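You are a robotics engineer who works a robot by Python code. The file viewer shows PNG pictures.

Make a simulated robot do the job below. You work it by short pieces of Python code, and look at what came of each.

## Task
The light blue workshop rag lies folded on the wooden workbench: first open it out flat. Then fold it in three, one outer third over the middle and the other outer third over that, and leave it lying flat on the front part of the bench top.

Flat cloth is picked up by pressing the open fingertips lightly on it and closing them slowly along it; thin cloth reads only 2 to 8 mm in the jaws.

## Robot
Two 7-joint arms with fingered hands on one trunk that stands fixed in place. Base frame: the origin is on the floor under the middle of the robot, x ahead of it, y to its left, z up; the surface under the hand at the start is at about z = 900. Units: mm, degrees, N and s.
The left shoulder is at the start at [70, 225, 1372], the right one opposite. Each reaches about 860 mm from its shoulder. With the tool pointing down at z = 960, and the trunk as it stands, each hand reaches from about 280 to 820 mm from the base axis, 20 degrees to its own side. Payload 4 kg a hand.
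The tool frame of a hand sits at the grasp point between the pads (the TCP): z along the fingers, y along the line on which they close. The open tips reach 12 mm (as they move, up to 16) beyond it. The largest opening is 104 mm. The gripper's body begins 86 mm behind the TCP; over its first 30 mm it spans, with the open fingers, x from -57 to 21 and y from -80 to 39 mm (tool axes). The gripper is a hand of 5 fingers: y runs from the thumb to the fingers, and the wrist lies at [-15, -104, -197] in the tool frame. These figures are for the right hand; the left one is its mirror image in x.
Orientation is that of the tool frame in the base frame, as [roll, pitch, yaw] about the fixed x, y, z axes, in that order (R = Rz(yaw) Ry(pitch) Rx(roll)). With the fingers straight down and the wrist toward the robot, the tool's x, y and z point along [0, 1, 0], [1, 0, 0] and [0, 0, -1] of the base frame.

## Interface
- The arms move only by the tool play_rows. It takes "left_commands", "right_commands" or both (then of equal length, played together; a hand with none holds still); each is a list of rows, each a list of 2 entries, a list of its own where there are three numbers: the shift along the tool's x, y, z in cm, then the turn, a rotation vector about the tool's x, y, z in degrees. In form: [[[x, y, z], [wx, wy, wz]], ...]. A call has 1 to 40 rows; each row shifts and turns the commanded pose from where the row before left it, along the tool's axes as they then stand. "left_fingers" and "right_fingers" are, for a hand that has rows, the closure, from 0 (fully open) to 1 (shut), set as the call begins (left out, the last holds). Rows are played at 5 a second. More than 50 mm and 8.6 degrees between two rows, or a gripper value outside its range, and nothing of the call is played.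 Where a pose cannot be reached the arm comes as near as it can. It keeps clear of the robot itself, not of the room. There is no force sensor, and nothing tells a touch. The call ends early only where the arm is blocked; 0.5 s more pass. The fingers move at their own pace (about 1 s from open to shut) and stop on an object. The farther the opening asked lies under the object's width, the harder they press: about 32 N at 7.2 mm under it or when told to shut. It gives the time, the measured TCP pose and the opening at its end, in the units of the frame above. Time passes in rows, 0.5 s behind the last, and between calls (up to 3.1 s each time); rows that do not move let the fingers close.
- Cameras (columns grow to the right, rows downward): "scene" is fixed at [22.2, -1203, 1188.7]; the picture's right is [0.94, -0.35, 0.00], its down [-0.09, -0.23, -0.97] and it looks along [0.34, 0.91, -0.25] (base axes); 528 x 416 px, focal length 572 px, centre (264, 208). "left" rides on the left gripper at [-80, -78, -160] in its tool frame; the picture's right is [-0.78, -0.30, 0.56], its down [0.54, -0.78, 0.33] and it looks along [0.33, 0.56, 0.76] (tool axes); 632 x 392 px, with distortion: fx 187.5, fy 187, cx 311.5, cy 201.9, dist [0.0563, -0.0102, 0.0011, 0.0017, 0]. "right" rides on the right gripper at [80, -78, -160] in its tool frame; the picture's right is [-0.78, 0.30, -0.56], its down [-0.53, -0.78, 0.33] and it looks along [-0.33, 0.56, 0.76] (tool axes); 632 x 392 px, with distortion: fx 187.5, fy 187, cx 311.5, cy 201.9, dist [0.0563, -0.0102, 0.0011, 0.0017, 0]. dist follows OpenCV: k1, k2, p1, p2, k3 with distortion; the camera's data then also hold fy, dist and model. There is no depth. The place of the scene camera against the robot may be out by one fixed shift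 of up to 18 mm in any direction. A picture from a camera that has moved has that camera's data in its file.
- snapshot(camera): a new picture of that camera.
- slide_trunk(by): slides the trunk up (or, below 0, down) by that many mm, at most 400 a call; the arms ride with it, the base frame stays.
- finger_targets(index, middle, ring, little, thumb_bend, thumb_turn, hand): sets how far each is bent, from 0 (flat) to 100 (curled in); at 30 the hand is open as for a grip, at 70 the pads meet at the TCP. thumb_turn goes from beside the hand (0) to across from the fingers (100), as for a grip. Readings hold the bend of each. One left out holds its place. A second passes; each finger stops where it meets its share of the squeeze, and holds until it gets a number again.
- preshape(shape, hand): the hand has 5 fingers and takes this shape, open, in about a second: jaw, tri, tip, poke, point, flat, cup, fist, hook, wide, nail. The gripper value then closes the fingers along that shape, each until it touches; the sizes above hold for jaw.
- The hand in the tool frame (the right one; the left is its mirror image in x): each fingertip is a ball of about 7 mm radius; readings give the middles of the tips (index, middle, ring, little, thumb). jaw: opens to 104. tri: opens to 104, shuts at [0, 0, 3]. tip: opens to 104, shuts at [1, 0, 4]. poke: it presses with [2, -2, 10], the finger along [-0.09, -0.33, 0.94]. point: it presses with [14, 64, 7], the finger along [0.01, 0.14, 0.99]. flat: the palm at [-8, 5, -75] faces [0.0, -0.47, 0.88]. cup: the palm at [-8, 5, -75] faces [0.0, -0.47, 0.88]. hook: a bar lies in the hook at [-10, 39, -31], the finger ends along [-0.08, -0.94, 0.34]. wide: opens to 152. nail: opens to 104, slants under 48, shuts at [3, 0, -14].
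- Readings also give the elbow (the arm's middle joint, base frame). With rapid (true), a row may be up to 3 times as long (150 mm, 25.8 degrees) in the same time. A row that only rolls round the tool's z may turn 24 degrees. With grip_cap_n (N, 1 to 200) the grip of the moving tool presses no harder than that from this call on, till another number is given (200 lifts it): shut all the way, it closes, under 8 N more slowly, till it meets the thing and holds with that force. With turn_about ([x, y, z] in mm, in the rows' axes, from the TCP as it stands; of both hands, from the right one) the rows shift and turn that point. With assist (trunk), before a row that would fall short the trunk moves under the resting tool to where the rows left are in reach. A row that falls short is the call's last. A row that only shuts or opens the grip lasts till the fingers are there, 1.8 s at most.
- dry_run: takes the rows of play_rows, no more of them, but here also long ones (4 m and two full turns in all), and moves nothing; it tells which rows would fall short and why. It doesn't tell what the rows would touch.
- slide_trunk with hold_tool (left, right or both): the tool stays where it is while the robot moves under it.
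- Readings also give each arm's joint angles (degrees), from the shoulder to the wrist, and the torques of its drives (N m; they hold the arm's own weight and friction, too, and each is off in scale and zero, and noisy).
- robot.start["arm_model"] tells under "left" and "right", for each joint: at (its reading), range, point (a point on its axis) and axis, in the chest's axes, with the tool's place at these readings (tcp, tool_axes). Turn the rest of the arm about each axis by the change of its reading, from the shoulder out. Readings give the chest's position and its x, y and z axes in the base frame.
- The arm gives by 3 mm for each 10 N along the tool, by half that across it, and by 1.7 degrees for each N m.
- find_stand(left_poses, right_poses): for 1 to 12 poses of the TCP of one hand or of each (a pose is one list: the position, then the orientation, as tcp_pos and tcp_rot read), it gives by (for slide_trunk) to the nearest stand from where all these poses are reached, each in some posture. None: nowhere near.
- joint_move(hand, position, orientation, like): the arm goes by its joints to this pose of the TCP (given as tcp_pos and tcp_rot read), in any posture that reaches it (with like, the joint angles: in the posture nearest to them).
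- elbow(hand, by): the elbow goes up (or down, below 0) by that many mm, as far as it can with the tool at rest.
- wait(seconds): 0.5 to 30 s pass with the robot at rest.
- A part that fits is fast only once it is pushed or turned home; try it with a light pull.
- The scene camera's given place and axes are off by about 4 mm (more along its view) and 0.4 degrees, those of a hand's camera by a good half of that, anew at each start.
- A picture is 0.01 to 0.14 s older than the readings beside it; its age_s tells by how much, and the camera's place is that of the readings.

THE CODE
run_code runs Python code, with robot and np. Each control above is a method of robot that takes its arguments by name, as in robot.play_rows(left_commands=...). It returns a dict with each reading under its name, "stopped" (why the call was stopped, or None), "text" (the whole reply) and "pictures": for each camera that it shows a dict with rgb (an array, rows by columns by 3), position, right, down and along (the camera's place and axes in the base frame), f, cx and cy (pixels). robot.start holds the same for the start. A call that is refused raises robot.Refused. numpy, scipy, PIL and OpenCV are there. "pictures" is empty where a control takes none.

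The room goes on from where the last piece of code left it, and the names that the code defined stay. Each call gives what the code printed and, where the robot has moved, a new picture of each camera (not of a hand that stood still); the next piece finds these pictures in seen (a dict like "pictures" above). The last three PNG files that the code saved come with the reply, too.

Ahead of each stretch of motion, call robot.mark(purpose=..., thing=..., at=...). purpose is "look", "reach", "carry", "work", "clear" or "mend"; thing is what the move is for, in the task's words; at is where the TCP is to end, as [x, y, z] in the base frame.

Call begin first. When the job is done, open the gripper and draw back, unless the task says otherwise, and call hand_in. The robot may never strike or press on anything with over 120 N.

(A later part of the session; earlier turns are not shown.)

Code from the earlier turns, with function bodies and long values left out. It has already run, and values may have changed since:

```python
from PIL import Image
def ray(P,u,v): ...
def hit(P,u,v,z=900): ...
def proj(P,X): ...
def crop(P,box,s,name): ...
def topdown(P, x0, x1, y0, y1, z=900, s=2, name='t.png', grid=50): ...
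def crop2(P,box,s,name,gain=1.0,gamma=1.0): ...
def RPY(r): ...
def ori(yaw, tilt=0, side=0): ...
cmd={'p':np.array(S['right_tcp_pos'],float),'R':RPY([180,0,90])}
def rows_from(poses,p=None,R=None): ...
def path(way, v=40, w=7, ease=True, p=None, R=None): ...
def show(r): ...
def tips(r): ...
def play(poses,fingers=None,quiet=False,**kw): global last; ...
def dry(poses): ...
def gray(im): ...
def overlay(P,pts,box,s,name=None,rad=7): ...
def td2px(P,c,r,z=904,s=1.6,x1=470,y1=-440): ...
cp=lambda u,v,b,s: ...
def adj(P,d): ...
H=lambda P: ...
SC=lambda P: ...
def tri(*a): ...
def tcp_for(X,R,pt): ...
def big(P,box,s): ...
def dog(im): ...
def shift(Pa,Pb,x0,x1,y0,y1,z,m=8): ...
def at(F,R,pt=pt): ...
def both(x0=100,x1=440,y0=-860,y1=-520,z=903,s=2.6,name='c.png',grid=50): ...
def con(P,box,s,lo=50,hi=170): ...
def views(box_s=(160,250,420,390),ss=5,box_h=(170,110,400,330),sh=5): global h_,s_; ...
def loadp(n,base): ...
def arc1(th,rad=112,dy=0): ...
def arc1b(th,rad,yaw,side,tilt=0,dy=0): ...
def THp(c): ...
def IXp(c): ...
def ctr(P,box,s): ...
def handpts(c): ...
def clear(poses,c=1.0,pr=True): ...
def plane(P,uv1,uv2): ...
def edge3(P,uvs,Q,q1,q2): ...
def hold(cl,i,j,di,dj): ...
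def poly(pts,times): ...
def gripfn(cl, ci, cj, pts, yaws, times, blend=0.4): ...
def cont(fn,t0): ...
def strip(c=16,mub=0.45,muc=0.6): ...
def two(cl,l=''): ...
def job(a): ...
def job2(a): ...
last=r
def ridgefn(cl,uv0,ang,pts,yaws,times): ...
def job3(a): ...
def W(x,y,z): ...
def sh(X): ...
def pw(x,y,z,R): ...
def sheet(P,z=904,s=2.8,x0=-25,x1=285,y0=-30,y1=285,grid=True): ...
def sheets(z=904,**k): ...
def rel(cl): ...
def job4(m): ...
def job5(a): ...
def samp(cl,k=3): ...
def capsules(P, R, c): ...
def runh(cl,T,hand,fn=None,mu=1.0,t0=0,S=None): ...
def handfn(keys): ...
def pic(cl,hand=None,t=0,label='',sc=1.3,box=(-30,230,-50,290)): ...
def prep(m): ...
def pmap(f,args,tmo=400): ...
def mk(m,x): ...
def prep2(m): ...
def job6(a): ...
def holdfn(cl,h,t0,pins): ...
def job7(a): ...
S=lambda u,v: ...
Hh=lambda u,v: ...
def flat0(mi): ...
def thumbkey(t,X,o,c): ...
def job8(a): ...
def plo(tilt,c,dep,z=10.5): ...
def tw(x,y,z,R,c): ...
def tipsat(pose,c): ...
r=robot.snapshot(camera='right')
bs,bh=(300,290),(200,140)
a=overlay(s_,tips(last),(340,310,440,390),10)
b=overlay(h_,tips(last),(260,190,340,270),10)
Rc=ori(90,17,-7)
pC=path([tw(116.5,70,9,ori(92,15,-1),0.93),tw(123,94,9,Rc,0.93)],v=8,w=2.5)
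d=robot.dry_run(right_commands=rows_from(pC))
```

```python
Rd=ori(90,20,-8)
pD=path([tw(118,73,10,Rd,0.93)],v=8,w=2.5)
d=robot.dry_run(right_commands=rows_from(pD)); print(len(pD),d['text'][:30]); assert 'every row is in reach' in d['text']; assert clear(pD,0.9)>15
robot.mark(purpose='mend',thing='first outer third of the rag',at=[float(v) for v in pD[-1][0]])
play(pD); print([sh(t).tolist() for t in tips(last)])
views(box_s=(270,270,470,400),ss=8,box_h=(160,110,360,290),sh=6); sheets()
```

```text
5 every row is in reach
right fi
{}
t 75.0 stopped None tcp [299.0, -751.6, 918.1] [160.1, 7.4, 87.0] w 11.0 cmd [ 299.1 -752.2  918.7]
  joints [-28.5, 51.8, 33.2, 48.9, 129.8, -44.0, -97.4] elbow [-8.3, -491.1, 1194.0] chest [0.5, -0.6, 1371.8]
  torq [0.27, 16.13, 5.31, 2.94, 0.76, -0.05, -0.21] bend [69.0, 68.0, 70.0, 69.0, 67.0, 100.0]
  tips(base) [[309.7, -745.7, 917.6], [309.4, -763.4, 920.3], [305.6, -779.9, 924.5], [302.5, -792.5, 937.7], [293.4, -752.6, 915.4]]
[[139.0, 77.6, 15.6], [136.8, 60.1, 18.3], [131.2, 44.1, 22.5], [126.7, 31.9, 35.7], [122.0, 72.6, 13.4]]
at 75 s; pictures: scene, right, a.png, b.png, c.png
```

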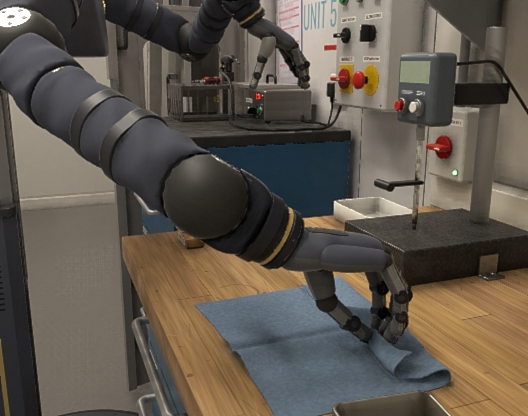

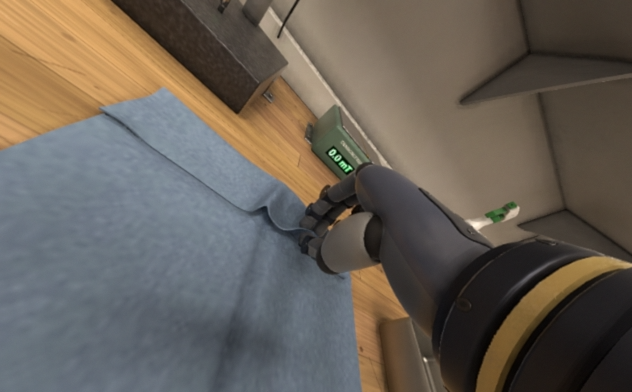

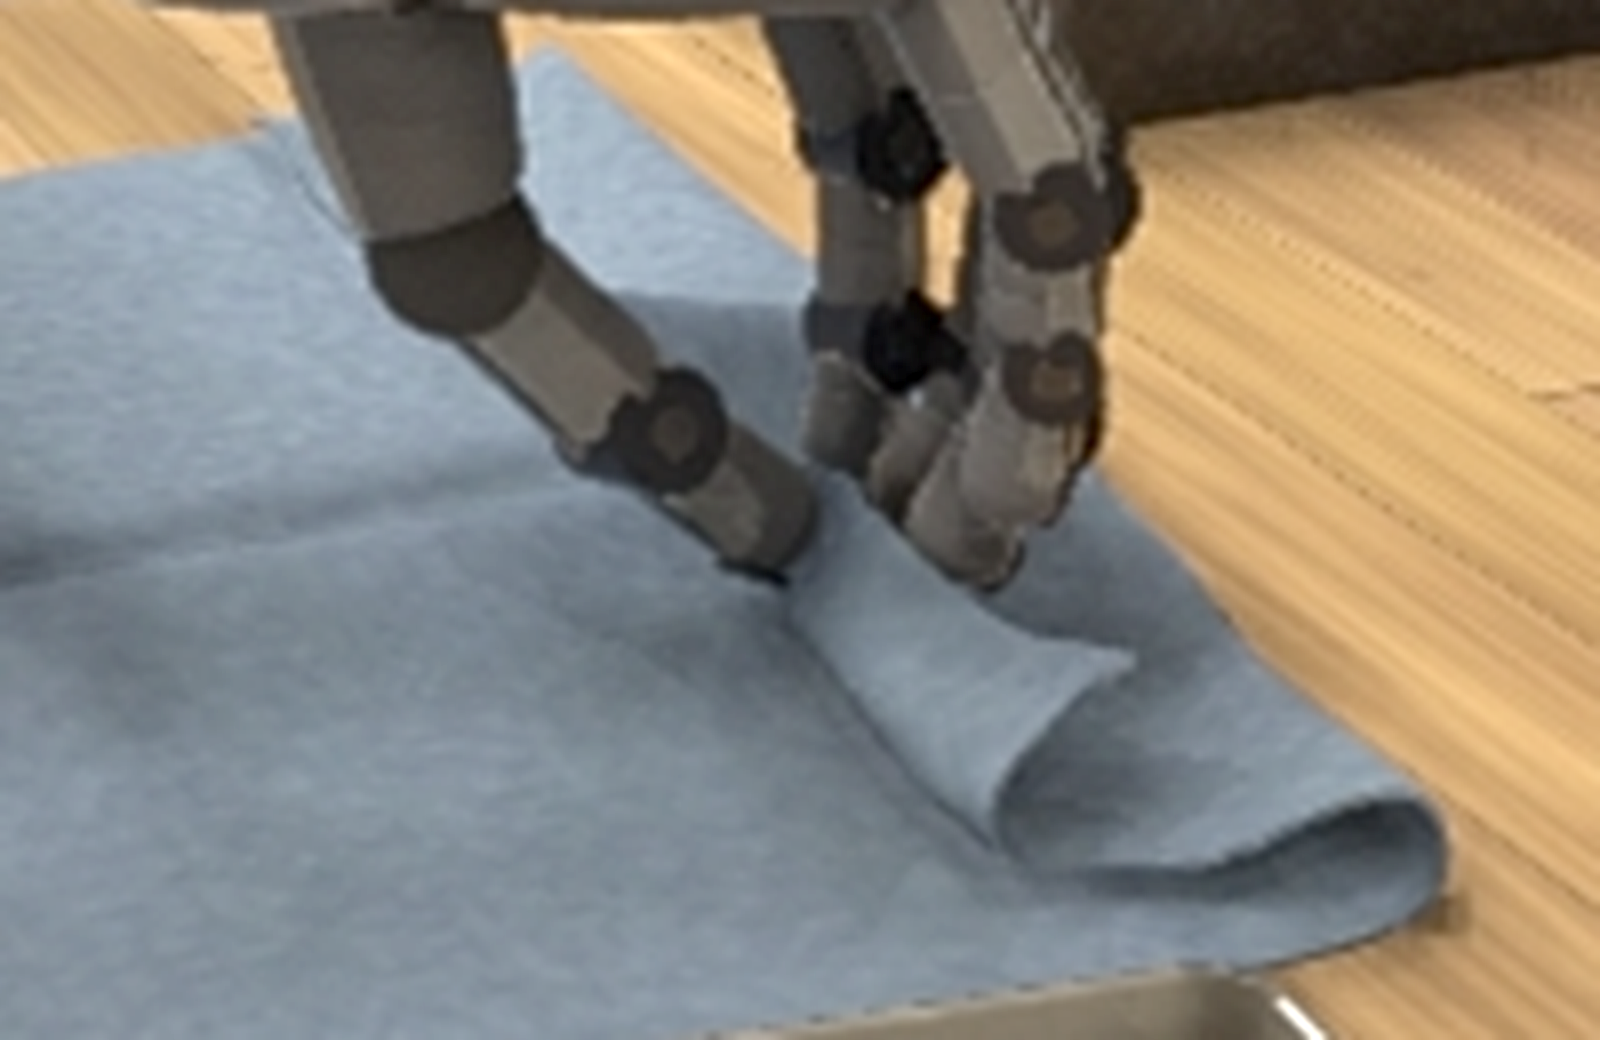

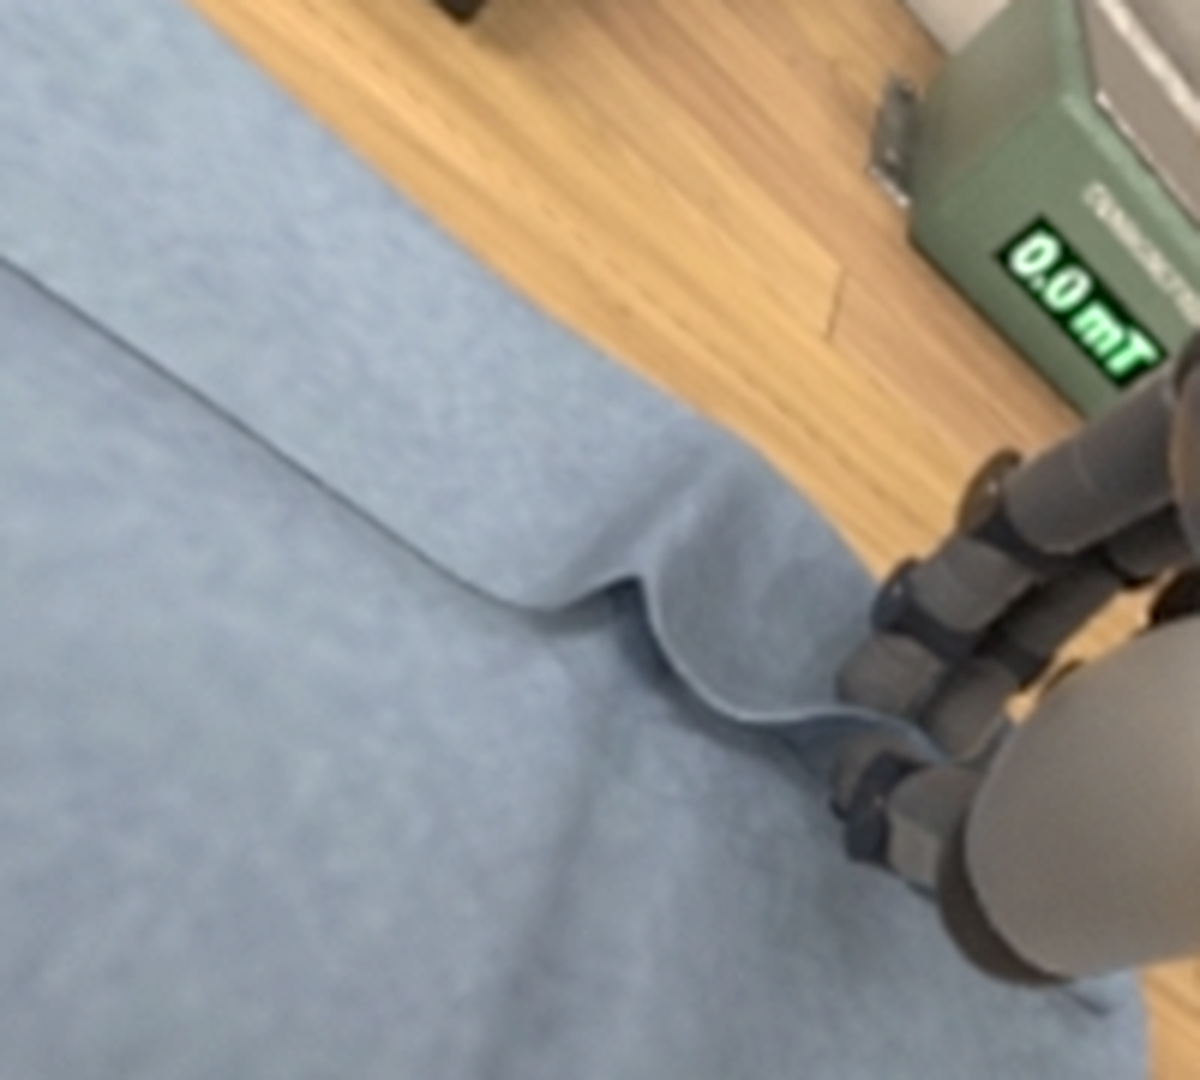

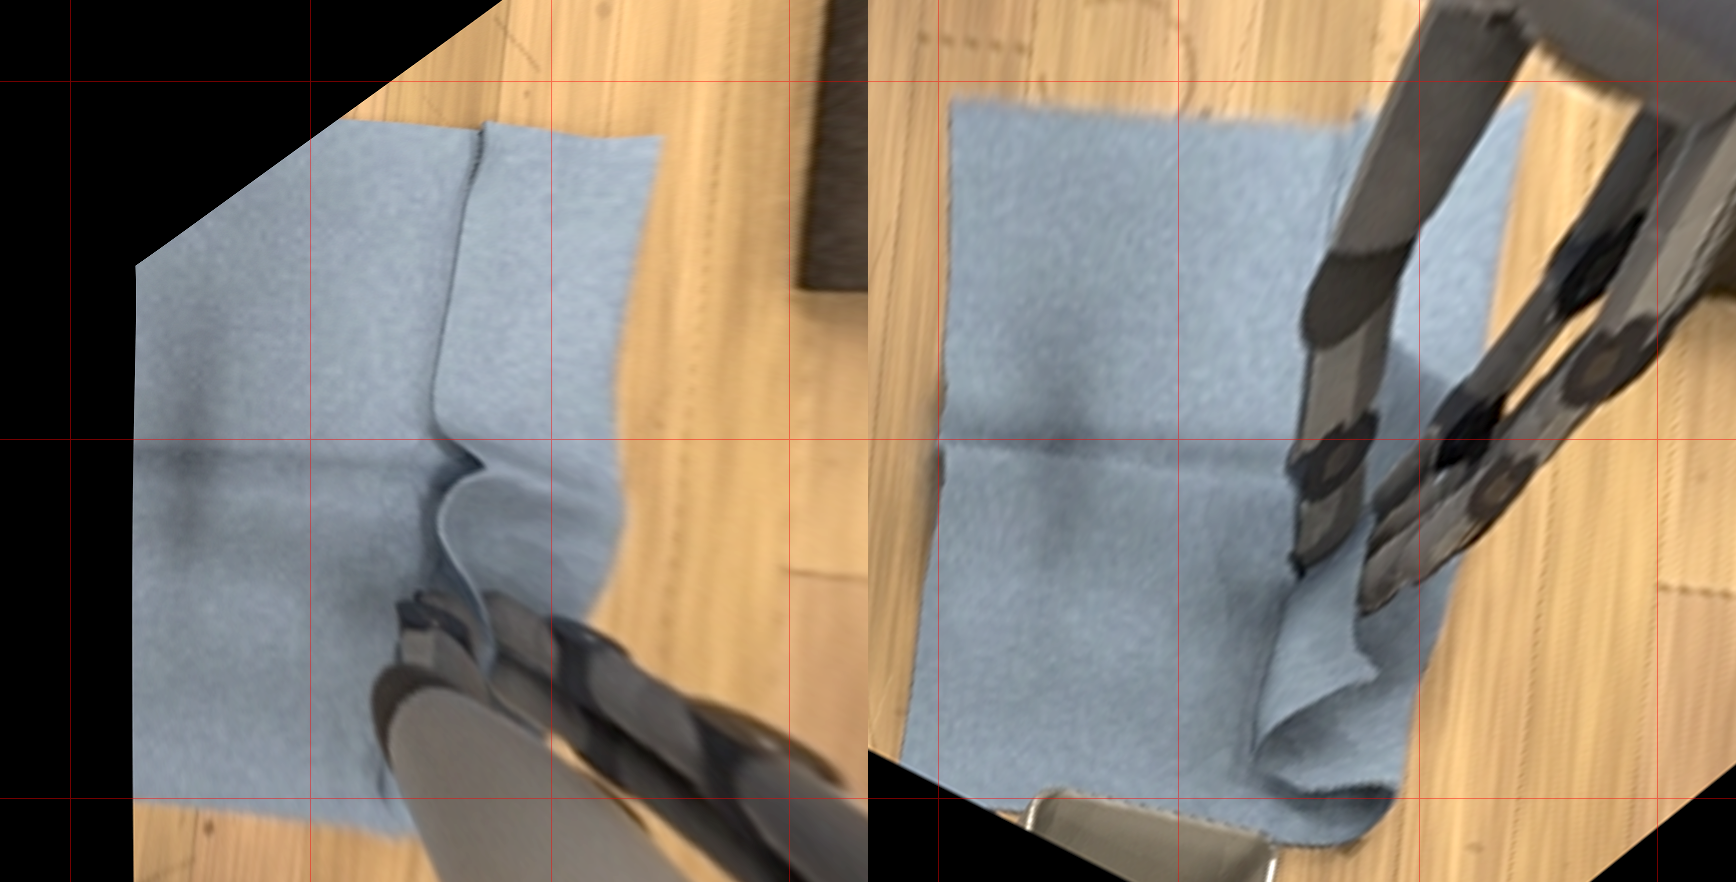

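```python
Re=ori(88,16,-13)
p0=(cmd['p']+[0,0,3],cmd['R'])
pE=[(cmd['p']+[0,0,1.5],cmd['R']),p0]+path([tw(103,80,22,ori(90,19,-9),0.70),tw(100,104,27,ori(89,17,-11),0.70),tw(101,122,20,Re,0.70)],v=14,w=3,p=p0[0],R=p0[1])
d=robot.dry_run(right_commands=rows_from(pE)); print(len(pE),d['text'][:30]); assert 'every row is in reach' in d['text']; assert clear(pE,0.7)>15
for p in pE: print(tipsat(p,0.7)[:3])
robot.mark(purpose='reach',thing='middle of the edge of the first outer third',at=[float(v) for v in pE[-1][0]])
play(pE,fingers=0.70); print([sh(t).tolist() for t in tips(last)])
views(box_s=(270,270,470,400),ss=8,box_h=(190,130,350,290),sh=7); sheets()
```

```text
8 every row is in reach
right fi
{}
[[107.2, 74.2, 7.5], [151.4, 74.9, 21.6], [148.7, 58.2, 23.8]]
[[107.2, 74.2, 9.0], [151.4, 74.9, 23.1], [148.7, 58.2, 25.3]]
[[105.5, 75.8, 15.5], [149.8, 76.5, 29.2], [147.1, 59.8, 31.6]]
[[103.0, 81.1, 22.8], [147.5, 81.7, 35.8], [144.7, 65.1, 38.4]]
[[100.9, 93.4, 26.0], [145.6, 93.5, 38.2], [142.7, 77.0, 41.1]]
[[100.5, 106.7, 27.0], [145.4, 106.3, 38.3], [142.3, 89.9, 41.5]]
[[100.9, 116.7, 23.3], [146.0, 115.8, 34.1], [142.7, 99.5, 37.6]]
[[101.4, 121.9, 20.1], [146.5, 120.8, 30.6], [143.1, 104.5, 34.3]]
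t 76.9 stopped None tcp [288.4, -704.6, 930.6] [163.6, 12.5, 84.3] w 28.2 cmd [ 288.8 -705.8  931.3]
  joints [-48.4, 49.2, 36.2, 75.6, 122.3, -23.2, -81.4] elbow [-73.6, -484.7, 1222.1] chest [0.5, -0.6, 1371.8]
  torq [-1.5, 11.29, 7.12, 2.23, 0.46, 0.32, -0.18] bend [58.0, 58.0, 58.0, 58.0, 59.0, 100.0]
  tips(base) [[312.2, -699.9, 932.1], [308.8, -717.1, 935.6], [307.8, -732.3, 942.5], [303.9, -744.2, 957.2], [266.9, -704.5, 921.5]]
[[146.5, 122.9, 30.1], [141.2, 106.2, 33.6], [138.6, 91.1, 40.5], [133.4, 79.8, 55.2], [100.9, 123.2, 19.5]]
at 77 s; pictures: scene, right, a.png, b.png, c.png
```

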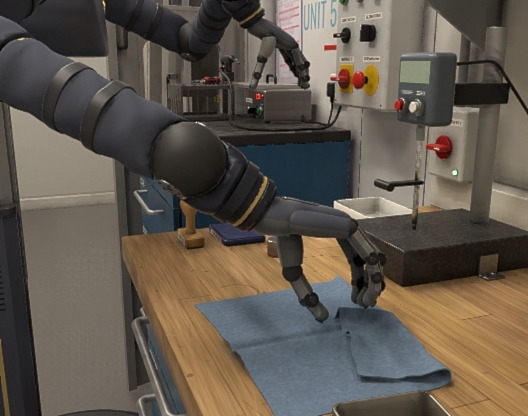

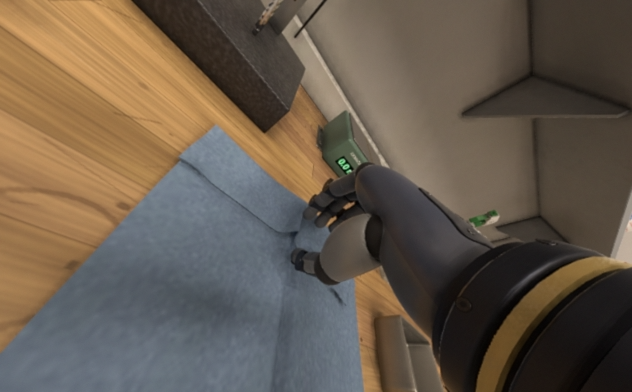

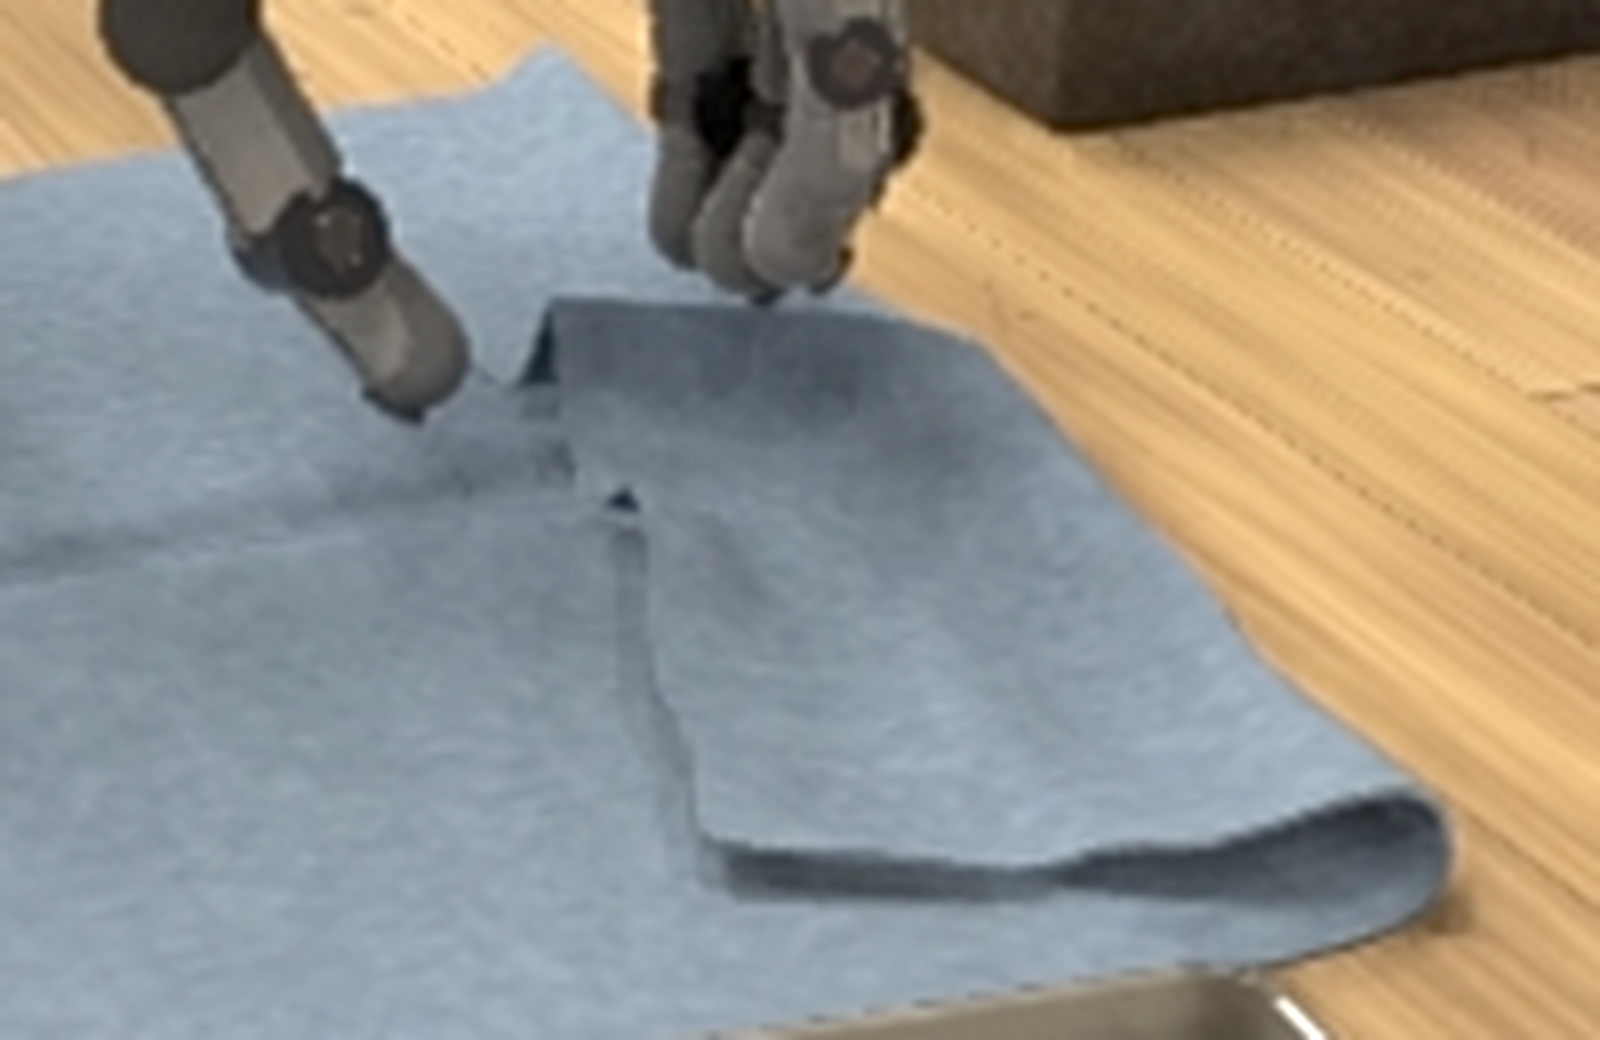

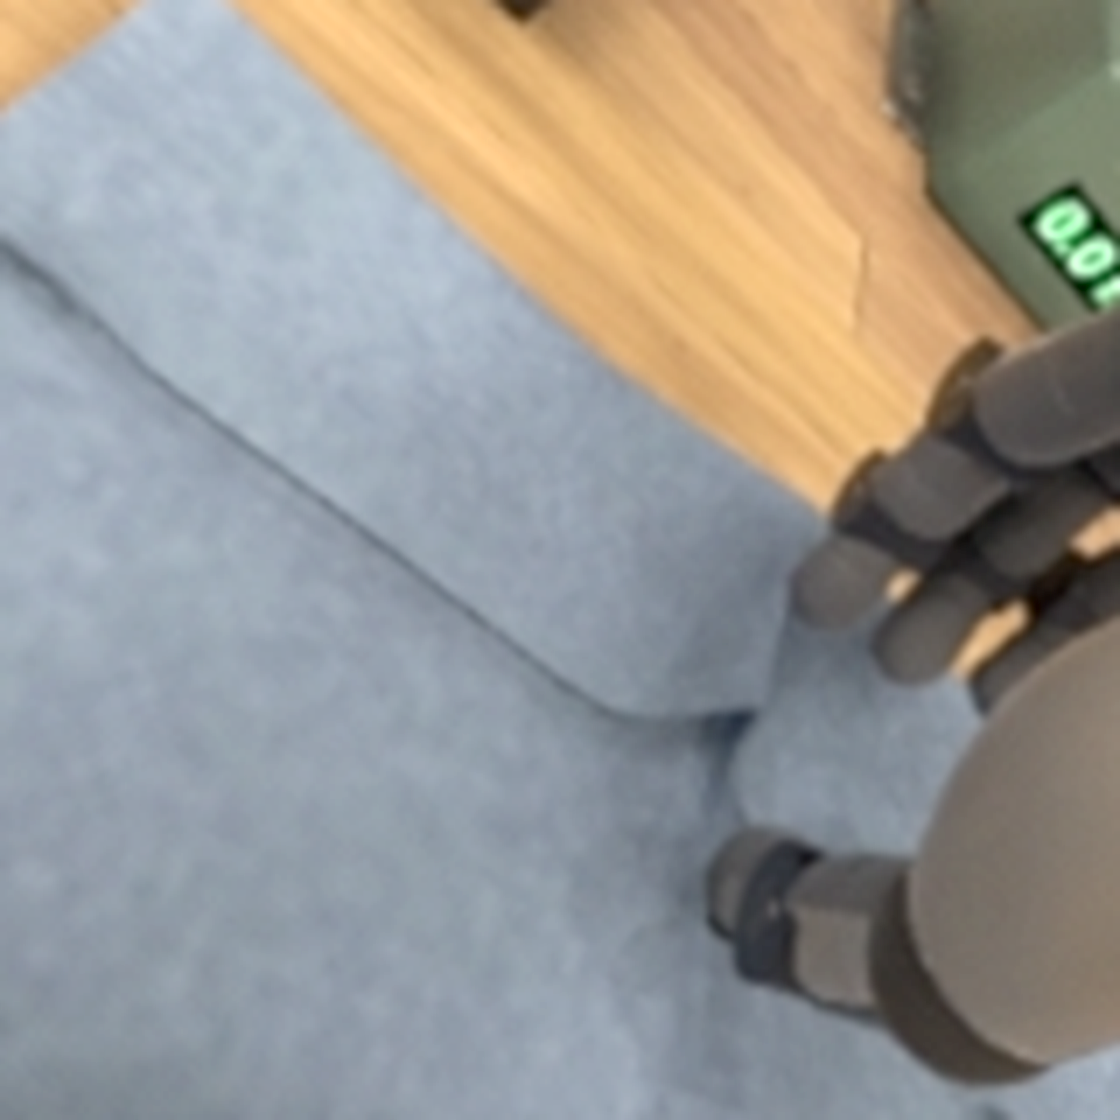

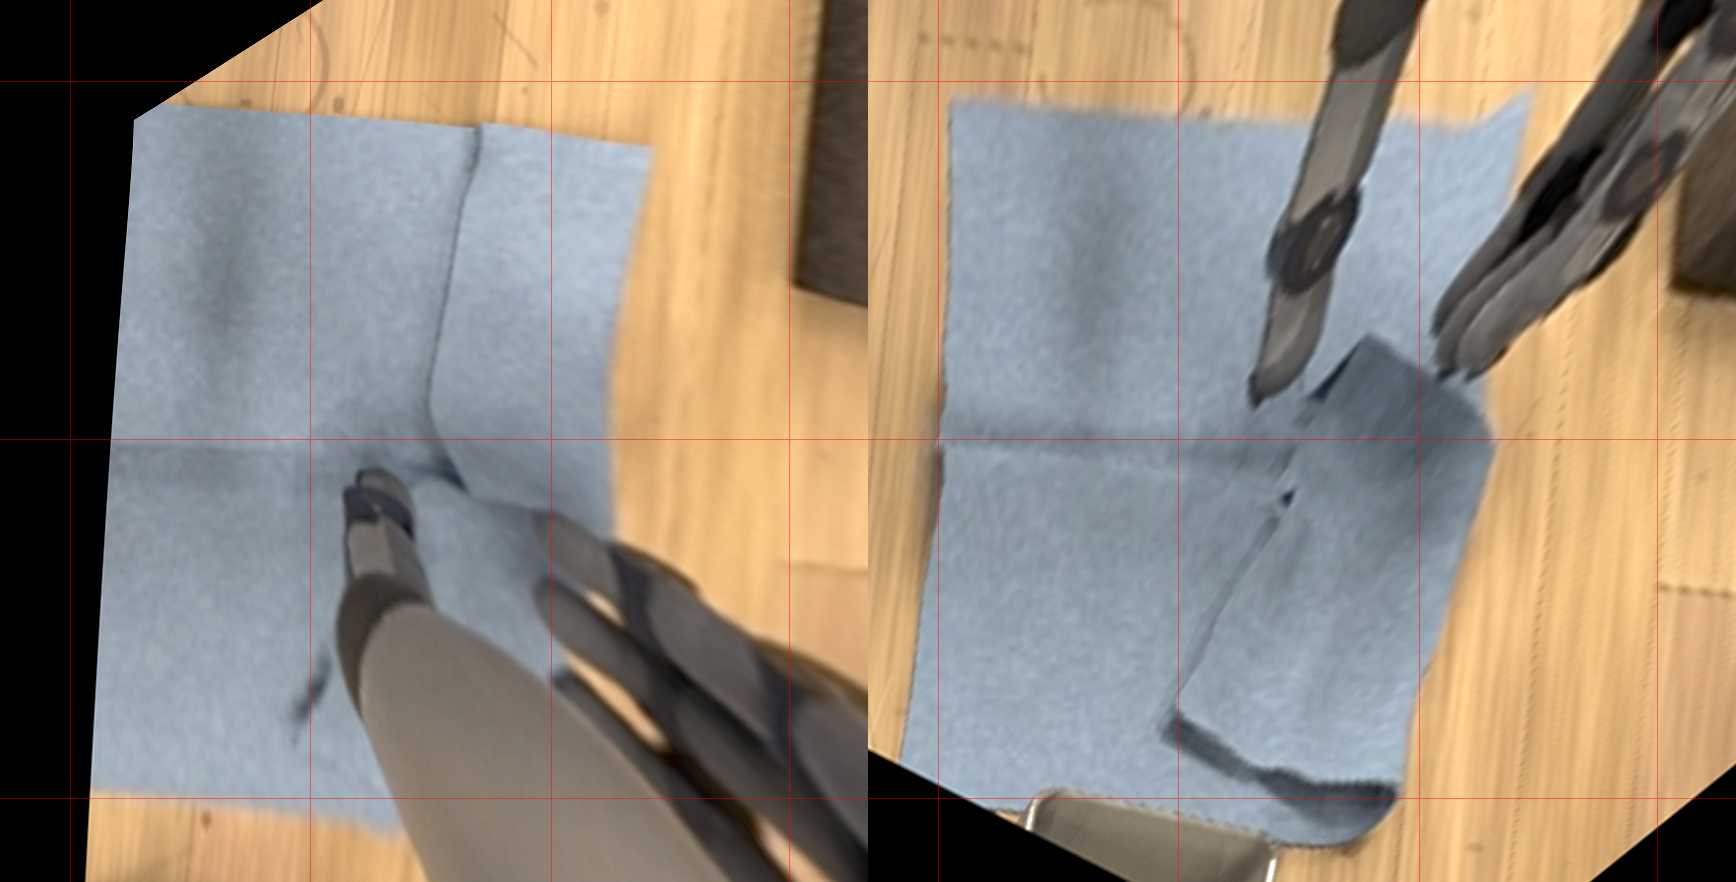

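```python
bs,bh=(270,270),(190,130)
S=lambda u,v:cp(u,v,bs,8); Hh=lambda u,v:cp(u,v,bh,7)
X,e=tri((s_,S(553,298)),(h_,Hh(765,708))); print('apex',sh(X),e)
X,e=tri((s_,S(508,385)),(h_,Hh(630,714))); print('far foot',sh(X),e)
X,e=tri((s_,S(572,440)),(h_,Hh(735,770))); print('near foot',sh(X),e)
print('ridge',[sh(X).tolist() for X in edge3(h_,[Hh(775,660),Hh(790,600)],s_,S(553,298),S(880,312))])
print('near leg',[sh(X).tolist() for X in edge3(h_,[Hh(750,730),Hh(738,750),Hh(735,775)],s_,S(553,298),S(572,440))])
print('far leg',[sh(X).tolist() for X in edge3(h_,[Hh(730,712),Hh(690,718),Hh(650,717)],s_,S(553,298),S(515,380))])
print('B',sh(hit(s_,*S(705,838),910)),'apex near',sh(hit(s_,*S(1452,850),910)),'kink',sh(hit(s_,*S(985,345),910)))
print(sh(hit(h_,*Hh(500,630),906)),sh(hit(h_,*Hh(150,370),906)))
Image.fromarray(np.hstack([con(s_,(315,290,385,350),14,50,160),con(h_,(265,205,325,265),14,60,170)])).save('a.png')
```

```text
apex [126.5 128.1  22.2] [0.4, 0.4]
far foot [127.  138.7   5.1] [0.2, 0.2]
near foot [124.8 118.8   6.5] [0.7, 0.7]
ridge [[135.7, 125.8, 21.2], [150.0, 121.3, 19.5]]
near leg [[126.1, 125.0, 16.0], [125.5, 122.5, 11.3], [124.1, 119.1, 7.5]]
far leg [[126.3, 130.4, 17.1], [126.1, 133.1, 11.8], [126.6, 136.4, 6.8]]
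B [77.8 25.   8. ] apex near [150.8 -14.8   8. ] kink [190.6 114.4   8. ]
[129.7 162.1   4. ] [138.9 214.5   4. ]
at 77 s; pictures: a.png
```

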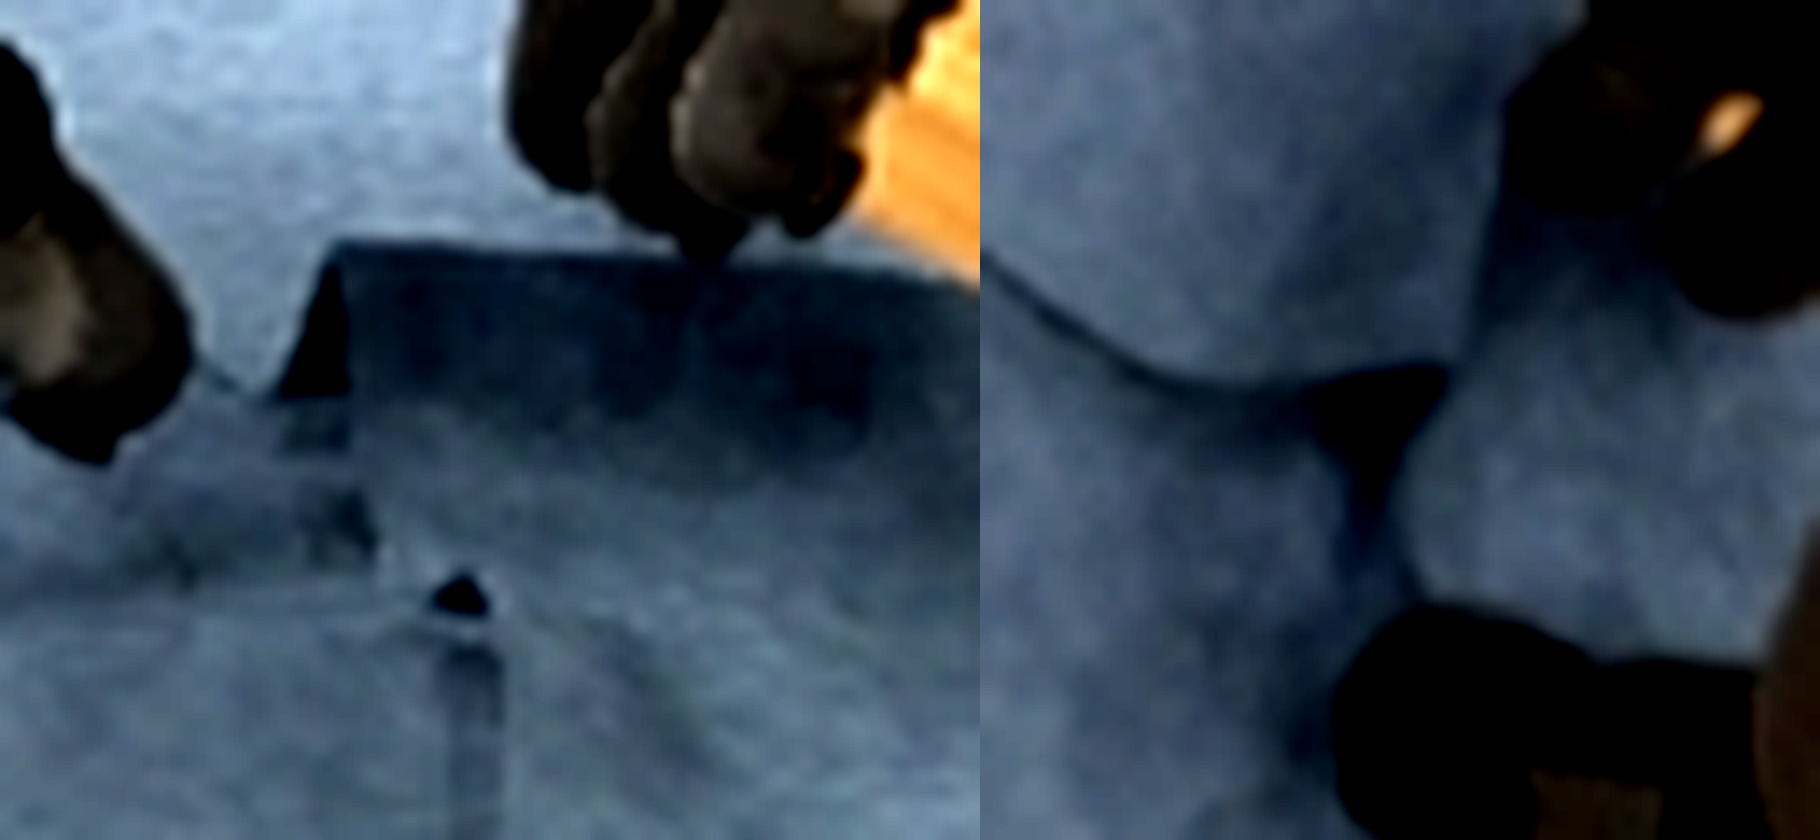

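```python
Rg=ori(104,2,-13); IX70=np.array([5.7,7.5,4.])
def iw(x,y,z,R): return (tcp_for(W(x,y,z),R,IX70),R)
g0=iw(148.5,139,26,Rg); g1=iw(148.5,139,8.8,Rg)
pF=path([(0.5*(cmd['p']+g0[0])+[0,0,5],ori(96,9,-13)),g0],v=14,w=6)
for p in pF: print(tipsat(p,0.7)[:3])
d=robot.dry_run(right_commands=rows_from(pF+[g1])); print(len(pF),d['text'][:30]); assert 'every row is in reach' in d['text']; assert clear(pF+[g1],0.7)>15
robot.mark(purpose='reach',thing='middle of the edge of the first outer third',at=[float(v) for v in g1[0]])
play(pF,quiet=True)
last=robot.finger_targets(index=70,thumb_bend=55,hand='right'); show(last); print(last['right_fingertips']); print([sh(t).tolist() for t in tips(last)])
views(box_s=(290,260,430,370),ss=10,box_h=(220,150,360,290),sh=7)
```

```text
[[103.0, 122.7, 22.6], [148.3, 122.8, 32.0], [145.5, 106.4, 35.7]]
[[106.0, 124.2, 26.2], [151.7, 126.6, 33.6], [149.9, 110.1, 37.4]]
[[109.8, 125.9, 28.6], [155.6, 131.0, 33.6], [154.9, 114.4, 37.3]]
[[113.7, 127.5, 29.1], [159.3, 135.4, 31.6], [159.8, 118.8, 35.5]]
[[117.1, 128.9, 28.2], [162.3, 139.1, 28.7], [163.8, 122.6, 32.5]]
[[118.9, 129.6, 27.2], [163.8, 141.1, 26.5], [165.9, 124.6, 30.4]]
6 every row is in reach
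right fi
{}
t 79.7 stopped None tcp [306.5, -688.3, 931.8] [178.1, 12.9, 103.6] w 29.5 cmd [ 306.1 -690.   932.9]
  joints [-52.1, 63.9, 29.5, 73.1, 120.5, -31.2, -79.3] elbow [-25.3, -526.8, 1273.3] chest [-0.3, -0.8, 1372.8]
  torq [0.51, 11.39, 6.86, 0.94, 0.47, 0.35, -0.18] bend [62.0, 58.0, 58.0, 58.0, 56.0, 100.0]
  tips(base) [[322.1, -678.4, 928.9], [330.1, -694.5, 931.5], [335.1, -709.0, 938.3], [338.2, -720.6, 953.4], [280.7, -696.1, 928.3]]
[[6.5, 17.4, 2.1], [-11.2, 21.4, 3.6], [-27.6, 22.9, 0.4], [-42.7, 23.6, -11.6], [-0.7, -27.0, 2.9]]
[[158.6, 143.2, 26.9], [164.9, 126.3, 29.5], [168.2, 111.3, 36.3], [170.0, 99.4, 51.4], [115.6, 130.1, 26.3]]
at 80 s; pictures: scene, right, a.png, b.png
```

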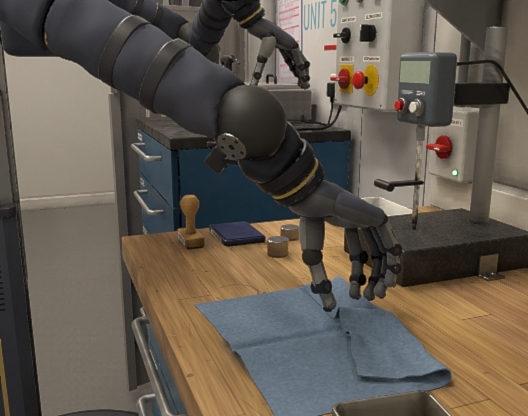

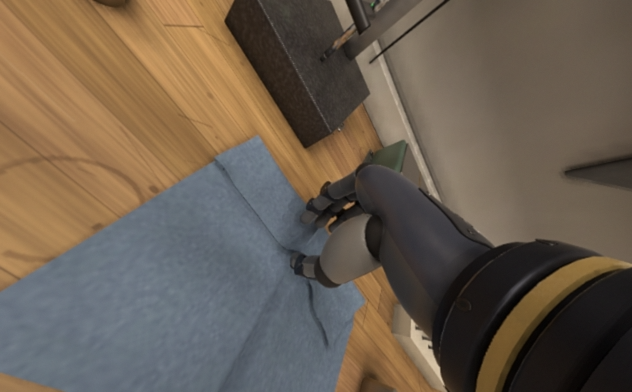

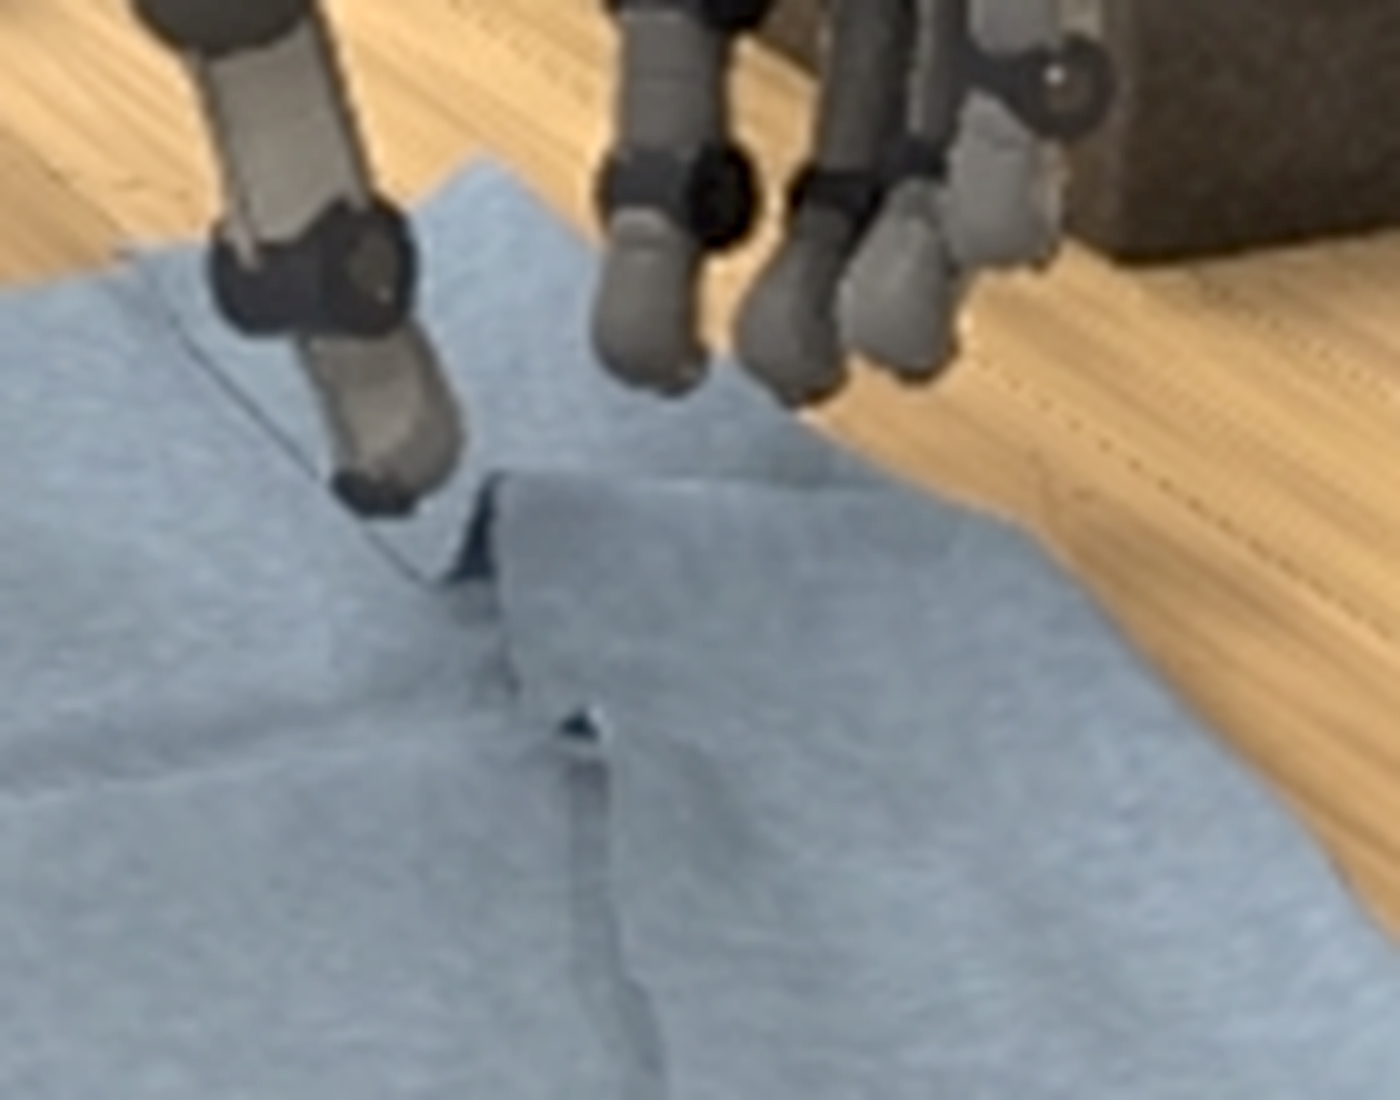

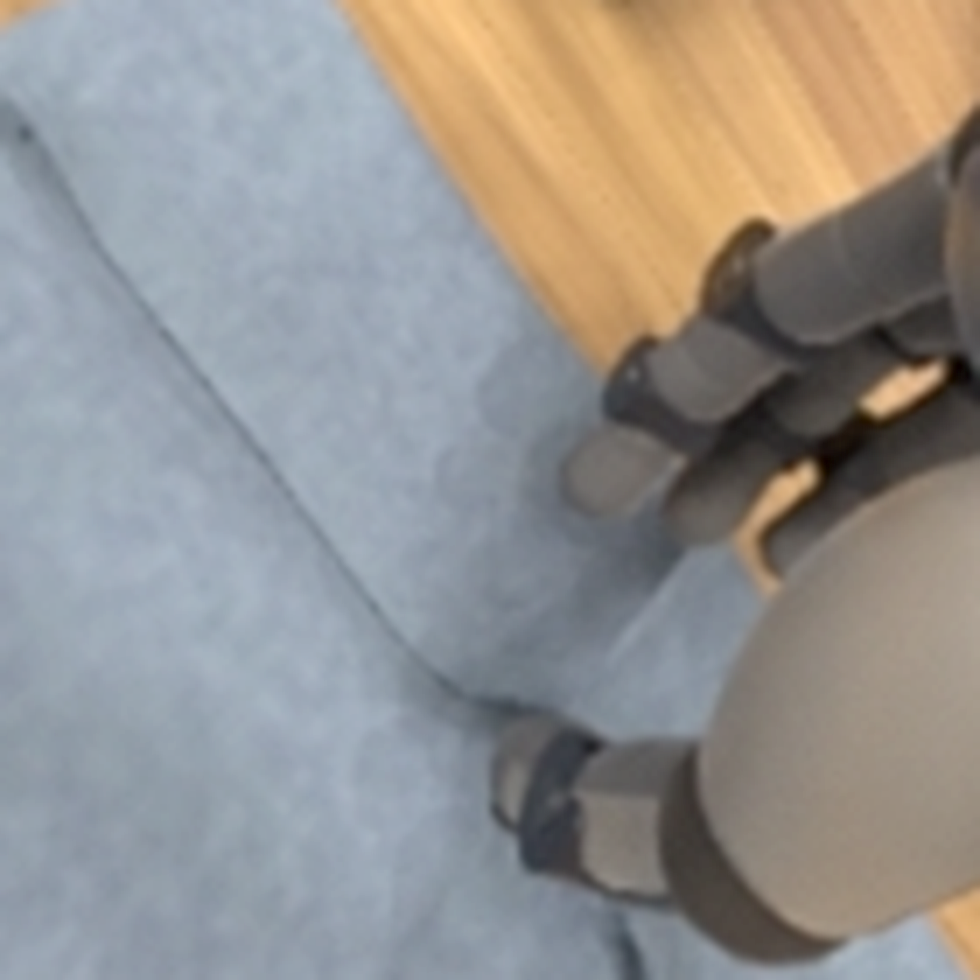

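```python
pG=path([iw(148,137.5,14,Rg)],v=5,w=6)
play(pG); print(len(pG),last['right_fingertips']); print([sh(t).tolist() for t in tips(last)])
views(box_s=(290,270,420,360),ss=11,box_h=(240,170,350,280),sh=8)
```

```text
t 81.0 stopped None tcp [305.9, -690.5, 920.1] [178.1, 12.9, 103.6] w 22.5 cmd [ 305.8 -691.6  920.9]
  joints [-48.2, 63.2, 26.4, 70.8, 120.6, -31.6, -81.2] elbow [-24.5, -522.8, 1263.8] chest [-0.3, -0.9, 1372.8]
  torq [0.14, 12.12, 6.89, 1.35, 0.4, 0.4, -0.14] bend [67.0, 58.0, 58.0, 58.0, 56.0, 100.0]
  tips(base) [[314.4, -682.8, 915.3], [329.5, -696.7, 919.8], [334.5, -711.2, 926.6], [337.6, -722.8, 941.7], [280.1, -698.3, 916.6]]
4 [[6.4, 9.9, 3.8], [-11.2, 21.4, 3.6], [-27.6, 22.9, 0.4], [-42.7, 23.6, -11.6], [-0.7, -27.0, 2.9]]
[[150.5, 139.6, 13.3], [164.0, 124.2, 17.8], [167.4, 109.2, 24.6], [169.2, 97.3, 39.7], [114.8, 127.9, 14.6]]
at 81 s; pictures: scene, right, a.png, b.png
```

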